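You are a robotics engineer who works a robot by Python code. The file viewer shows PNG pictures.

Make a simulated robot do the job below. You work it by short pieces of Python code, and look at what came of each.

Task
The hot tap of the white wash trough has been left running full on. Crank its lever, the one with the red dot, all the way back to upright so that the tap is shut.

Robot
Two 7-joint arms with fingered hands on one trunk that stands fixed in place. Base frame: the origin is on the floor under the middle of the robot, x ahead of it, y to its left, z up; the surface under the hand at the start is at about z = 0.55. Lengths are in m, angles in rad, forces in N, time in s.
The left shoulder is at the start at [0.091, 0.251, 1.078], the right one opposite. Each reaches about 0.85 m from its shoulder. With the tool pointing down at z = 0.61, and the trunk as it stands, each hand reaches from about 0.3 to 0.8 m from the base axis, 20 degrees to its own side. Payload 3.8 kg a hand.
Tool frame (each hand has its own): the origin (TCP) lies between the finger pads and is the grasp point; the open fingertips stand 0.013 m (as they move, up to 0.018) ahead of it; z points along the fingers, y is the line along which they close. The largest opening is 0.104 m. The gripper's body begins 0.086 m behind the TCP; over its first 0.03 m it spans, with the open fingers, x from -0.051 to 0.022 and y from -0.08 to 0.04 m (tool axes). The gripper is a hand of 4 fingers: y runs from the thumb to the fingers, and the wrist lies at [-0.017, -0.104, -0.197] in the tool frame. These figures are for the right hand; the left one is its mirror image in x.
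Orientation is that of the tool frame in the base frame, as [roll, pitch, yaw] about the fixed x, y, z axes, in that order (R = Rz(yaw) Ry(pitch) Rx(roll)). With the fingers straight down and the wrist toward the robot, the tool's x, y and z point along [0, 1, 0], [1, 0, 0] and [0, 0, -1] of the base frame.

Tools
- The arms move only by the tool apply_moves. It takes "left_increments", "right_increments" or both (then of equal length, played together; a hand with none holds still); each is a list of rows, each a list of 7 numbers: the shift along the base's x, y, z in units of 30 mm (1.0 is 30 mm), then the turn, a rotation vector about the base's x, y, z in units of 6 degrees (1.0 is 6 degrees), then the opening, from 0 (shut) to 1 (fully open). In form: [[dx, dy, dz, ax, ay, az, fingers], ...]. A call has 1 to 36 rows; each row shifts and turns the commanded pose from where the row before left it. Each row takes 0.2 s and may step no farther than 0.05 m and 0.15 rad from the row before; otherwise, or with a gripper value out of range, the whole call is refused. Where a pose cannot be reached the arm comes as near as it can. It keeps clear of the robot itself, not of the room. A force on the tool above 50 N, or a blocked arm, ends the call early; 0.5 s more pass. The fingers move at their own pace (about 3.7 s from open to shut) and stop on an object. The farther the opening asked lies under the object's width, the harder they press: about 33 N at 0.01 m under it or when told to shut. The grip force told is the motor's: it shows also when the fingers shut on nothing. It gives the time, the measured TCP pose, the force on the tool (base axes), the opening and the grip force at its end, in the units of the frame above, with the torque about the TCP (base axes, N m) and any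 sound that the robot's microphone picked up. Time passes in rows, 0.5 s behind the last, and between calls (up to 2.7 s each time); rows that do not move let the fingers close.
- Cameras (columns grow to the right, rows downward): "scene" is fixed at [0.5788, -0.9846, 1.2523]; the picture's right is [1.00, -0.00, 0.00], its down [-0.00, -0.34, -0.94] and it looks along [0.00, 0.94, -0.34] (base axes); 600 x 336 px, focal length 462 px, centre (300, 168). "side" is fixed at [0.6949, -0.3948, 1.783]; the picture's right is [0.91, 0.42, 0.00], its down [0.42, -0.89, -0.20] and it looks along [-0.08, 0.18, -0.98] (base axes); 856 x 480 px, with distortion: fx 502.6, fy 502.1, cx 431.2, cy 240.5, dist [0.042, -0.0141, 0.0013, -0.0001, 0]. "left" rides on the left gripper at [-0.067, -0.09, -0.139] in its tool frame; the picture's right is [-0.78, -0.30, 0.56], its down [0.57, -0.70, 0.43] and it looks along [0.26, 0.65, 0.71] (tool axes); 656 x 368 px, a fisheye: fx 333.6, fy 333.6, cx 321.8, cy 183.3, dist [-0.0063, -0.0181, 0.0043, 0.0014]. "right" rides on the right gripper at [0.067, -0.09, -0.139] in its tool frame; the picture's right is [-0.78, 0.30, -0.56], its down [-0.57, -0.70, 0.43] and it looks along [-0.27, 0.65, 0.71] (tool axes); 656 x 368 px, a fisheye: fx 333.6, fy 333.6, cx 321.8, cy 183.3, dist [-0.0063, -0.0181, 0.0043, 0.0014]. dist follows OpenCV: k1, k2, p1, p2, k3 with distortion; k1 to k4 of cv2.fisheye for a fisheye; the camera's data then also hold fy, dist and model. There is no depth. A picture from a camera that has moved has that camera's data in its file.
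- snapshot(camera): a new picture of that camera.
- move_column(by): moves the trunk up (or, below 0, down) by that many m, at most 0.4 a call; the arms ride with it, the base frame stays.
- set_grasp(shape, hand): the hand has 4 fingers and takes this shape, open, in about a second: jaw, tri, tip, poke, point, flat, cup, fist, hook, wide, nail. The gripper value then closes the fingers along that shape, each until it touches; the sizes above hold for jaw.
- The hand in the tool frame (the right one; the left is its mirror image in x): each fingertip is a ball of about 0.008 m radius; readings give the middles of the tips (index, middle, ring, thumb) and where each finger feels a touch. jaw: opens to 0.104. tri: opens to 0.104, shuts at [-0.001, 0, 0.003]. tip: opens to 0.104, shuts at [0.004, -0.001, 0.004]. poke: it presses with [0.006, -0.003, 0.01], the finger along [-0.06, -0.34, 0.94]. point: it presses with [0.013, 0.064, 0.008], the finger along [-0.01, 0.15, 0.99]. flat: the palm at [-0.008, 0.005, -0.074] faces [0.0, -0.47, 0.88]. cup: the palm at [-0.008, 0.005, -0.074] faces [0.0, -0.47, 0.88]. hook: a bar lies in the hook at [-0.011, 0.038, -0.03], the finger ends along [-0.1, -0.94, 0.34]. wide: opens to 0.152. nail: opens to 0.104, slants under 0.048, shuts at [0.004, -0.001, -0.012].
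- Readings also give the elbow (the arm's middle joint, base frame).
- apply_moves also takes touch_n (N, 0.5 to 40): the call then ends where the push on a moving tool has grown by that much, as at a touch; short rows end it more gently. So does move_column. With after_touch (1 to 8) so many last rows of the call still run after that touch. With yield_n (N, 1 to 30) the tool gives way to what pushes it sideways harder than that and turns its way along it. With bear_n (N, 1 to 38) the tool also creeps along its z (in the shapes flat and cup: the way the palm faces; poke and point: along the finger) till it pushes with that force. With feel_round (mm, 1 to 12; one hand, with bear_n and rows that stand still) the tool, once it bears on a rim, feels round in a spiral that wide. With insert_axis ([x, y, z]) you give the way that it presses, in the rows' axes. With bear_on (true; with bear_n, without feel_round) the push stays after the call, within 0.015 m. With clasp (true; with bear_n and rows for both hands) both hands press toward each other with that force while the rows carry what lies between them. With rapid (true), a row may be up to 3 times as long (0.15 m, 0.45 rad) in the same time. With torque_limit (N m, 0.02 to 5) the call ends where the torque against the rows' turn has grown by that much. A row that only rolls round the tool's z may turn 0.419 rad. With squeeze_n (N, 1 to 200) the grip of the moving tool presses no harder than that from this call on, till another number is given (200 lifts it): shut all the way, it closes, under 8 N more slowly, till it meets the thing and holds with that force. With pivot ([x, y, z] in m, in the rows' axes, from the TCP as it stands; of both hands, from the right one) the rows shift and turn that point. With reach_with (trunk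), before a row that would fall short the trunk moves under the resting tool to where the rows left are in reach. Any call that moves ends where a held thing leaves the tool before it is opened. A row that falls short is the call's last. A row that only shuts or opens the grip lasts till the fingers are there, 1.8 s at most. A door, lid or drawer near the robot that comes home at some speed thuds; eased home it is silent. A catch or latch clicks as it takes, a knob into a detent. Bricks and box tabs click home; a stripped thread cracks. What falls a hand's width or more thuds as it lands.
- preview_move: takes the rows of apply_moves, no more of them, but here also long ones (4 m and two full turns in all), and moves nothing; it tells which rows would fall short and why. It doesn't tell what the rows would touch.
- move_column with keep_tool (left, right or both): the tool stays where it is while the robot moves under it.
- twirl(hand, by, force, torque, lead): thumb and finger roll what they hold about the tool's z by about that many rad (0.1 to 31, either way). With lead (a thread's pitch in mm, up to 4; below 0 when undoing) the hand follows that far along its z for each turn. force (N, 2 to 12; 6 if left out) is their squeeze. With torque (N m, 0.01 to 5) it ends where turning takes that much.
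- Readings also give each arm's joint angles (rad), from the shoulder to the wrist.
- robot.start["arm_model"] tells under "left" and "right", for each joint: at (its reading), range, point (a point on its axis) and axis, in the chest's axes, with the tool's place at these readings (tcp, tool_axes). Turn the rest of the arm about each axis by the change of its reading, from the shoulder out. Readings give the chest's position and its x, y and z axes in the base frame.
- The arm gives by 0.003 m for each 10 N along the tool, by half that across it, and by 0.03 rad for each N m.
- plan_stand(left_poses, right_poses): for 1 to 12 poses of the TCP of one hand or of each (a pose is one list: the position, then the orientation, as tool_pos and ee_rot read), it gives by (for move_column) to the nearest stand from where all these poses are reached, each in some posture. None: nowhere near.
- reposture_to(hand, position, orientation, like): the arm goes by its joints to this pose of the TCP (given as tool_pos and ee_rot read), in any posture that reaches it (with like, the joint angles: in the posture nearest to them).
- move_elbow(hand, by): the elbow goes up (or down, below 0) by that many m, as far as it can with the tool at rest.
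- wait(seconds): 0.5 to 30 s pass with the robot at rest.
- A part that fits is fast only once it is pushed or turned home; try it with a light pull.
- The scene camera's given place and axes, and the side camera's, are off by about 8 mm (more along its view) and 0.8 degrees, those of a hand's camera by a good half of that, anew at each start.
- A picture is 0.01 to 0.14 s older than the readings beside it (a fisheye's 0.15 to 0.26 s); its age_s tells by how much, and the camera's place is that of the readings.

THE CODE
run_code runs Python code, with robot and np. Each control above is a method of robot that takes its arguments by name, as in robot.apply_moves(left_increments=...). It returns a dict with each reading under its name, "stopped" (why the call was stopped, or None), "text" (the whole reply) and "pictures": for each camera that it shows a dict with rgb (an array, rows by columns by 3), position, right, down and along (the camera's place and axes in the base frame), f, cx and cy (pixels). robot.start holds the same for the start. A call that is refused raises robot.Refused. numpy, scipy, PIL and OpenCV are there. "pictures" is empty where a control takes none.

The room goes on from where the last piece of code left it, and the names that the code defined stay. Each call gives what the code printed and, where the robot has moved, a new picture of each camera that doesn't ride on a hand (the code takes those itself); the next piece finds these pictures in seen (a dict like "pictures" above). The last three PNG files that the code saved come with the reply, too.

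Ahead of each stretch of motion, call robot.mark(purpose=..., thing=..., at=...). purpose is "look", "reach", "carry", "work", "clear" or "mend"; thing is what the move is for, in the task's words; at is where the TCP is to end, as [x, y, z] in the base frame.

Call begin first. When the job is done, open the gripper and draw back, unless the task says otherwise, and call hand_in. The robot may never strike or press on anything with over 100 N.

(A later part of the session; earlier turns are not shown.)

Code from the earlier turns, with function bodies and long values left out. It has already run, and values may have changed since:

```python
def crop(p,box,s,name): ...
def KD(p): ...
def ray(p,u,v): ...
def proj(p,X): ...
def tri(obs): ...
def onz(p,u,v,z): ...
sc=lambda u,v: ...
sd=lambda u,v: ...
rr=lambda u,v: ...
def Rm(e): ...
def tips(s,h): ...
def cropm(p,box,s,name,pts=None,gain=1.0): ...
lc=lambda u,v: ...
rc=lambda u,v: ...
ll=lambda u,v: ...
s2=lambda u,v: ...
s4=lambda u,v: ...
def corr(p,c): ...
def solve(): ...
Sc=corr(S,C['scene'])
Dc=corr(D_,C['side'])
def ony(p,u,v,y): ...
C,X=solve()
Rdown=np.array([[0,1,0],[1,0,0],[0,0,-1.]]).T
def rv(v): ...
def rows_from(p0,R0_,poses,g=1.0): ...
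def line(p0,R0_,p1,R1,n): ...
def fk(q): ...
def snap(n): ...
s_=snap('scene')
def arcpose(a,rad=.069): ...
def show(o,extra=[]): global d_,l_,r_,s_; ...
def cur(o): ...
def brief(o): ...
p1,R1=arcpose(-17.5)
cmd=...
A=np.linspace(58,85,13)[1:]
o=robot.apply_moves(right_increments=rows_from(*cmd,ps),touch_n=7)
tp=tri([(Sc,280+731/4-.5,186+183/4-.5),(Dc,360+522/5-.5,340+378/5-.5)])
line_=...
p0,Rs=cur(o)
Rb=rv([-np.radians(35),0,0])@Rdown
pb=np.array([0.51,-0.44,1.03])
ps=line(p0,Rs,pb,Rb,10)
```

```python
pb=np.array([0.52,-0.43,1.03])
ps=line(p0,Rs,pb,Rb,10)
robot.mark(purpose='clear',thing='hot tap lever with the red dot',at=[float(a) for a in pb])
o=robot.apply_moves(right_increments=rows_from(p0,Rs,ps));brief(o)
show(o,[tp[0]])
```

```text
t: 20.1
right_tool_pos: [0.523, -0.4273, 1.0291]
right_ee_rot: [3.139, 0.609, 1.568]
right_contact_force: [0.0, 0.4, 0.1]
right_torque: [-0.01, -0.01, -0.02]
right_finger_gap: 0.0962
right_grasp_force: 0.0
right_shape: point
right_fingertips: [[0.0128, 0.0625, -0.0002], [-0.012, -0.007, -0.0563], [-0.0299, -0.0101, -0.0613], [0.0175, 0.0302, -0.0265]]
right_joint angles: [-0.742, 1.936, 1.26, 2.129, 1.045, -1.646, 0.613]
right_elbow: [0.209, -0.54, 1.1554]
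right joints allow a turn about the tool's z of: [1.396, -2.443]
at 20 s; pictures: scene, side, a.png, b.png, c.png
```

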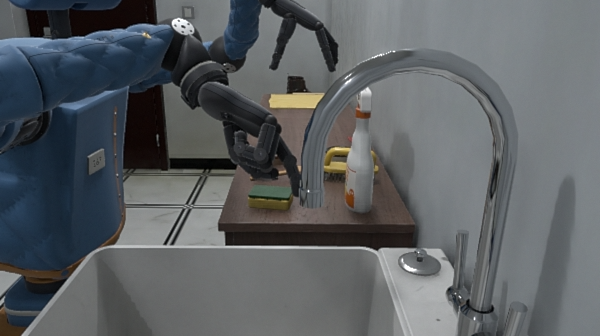

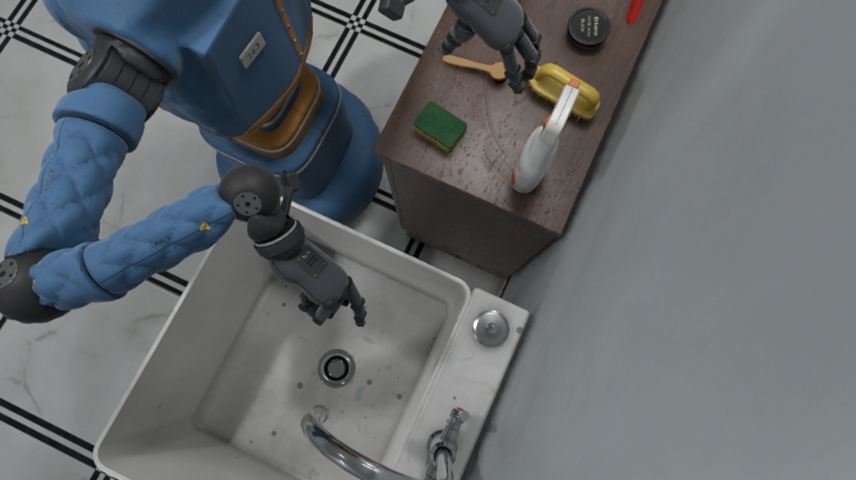

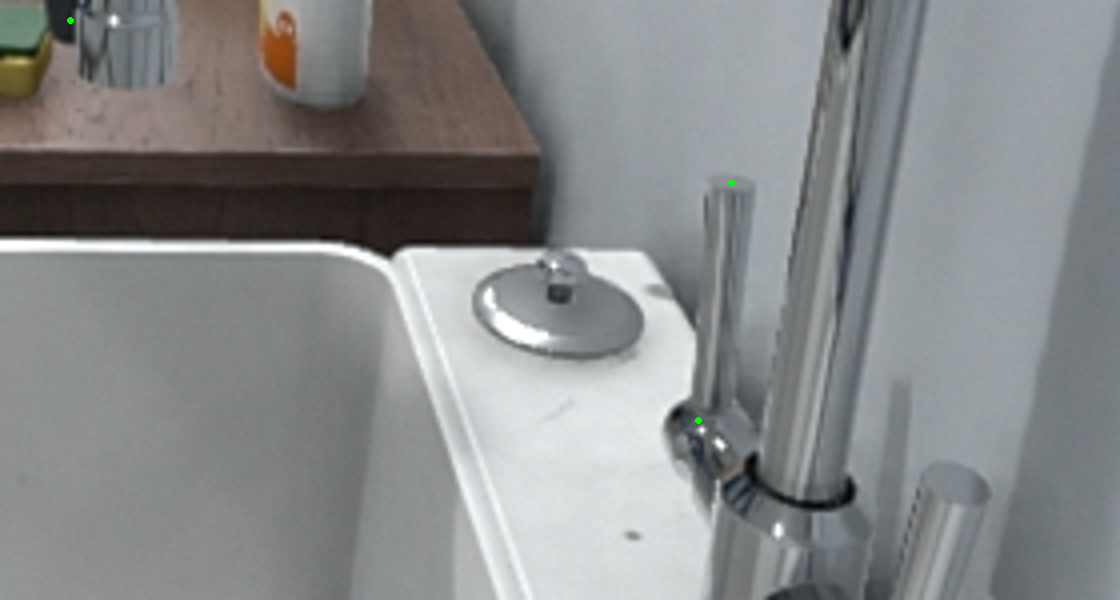

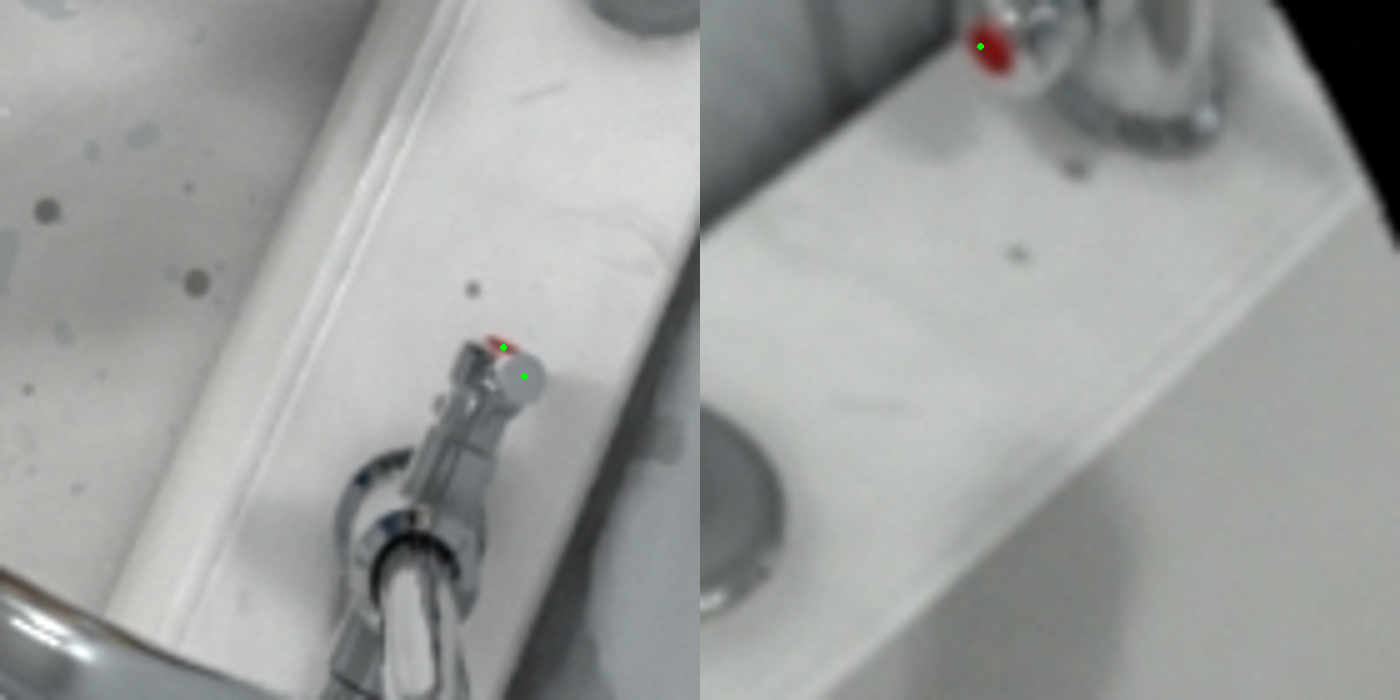

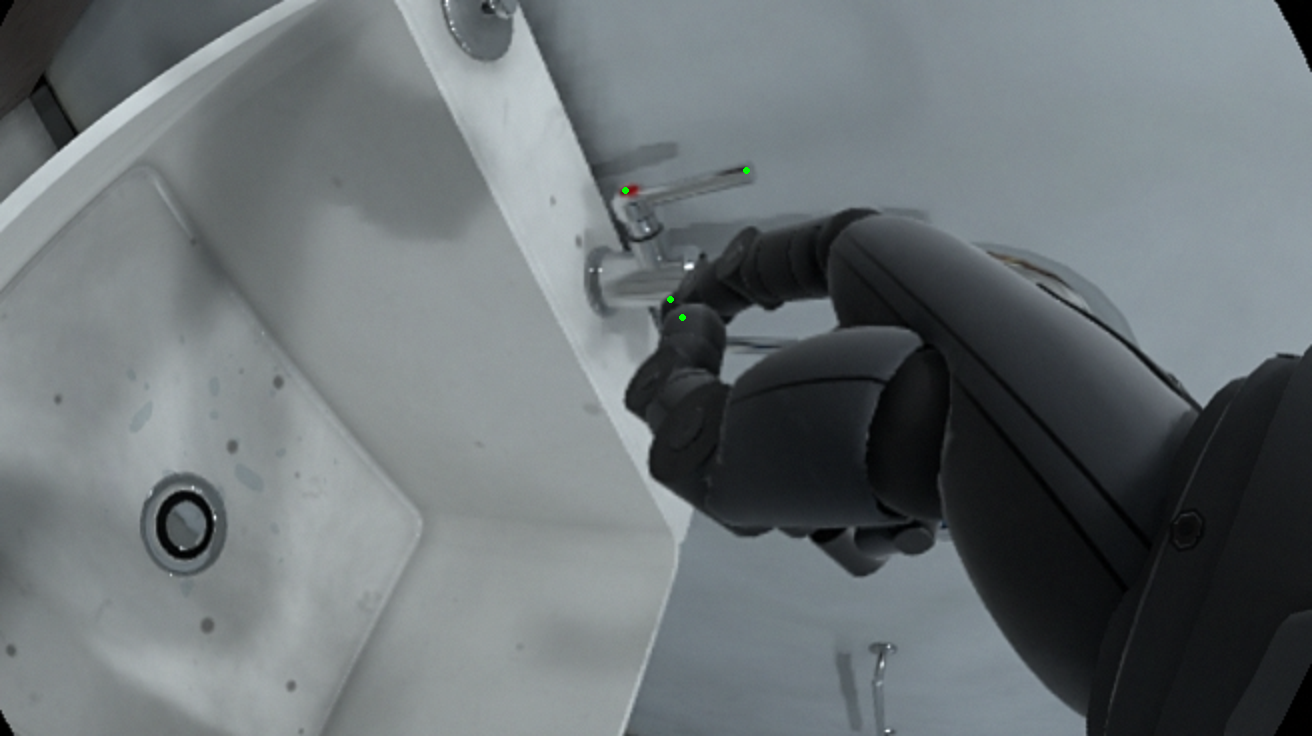

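Request:
hand_in()

```text
Handed in.
```

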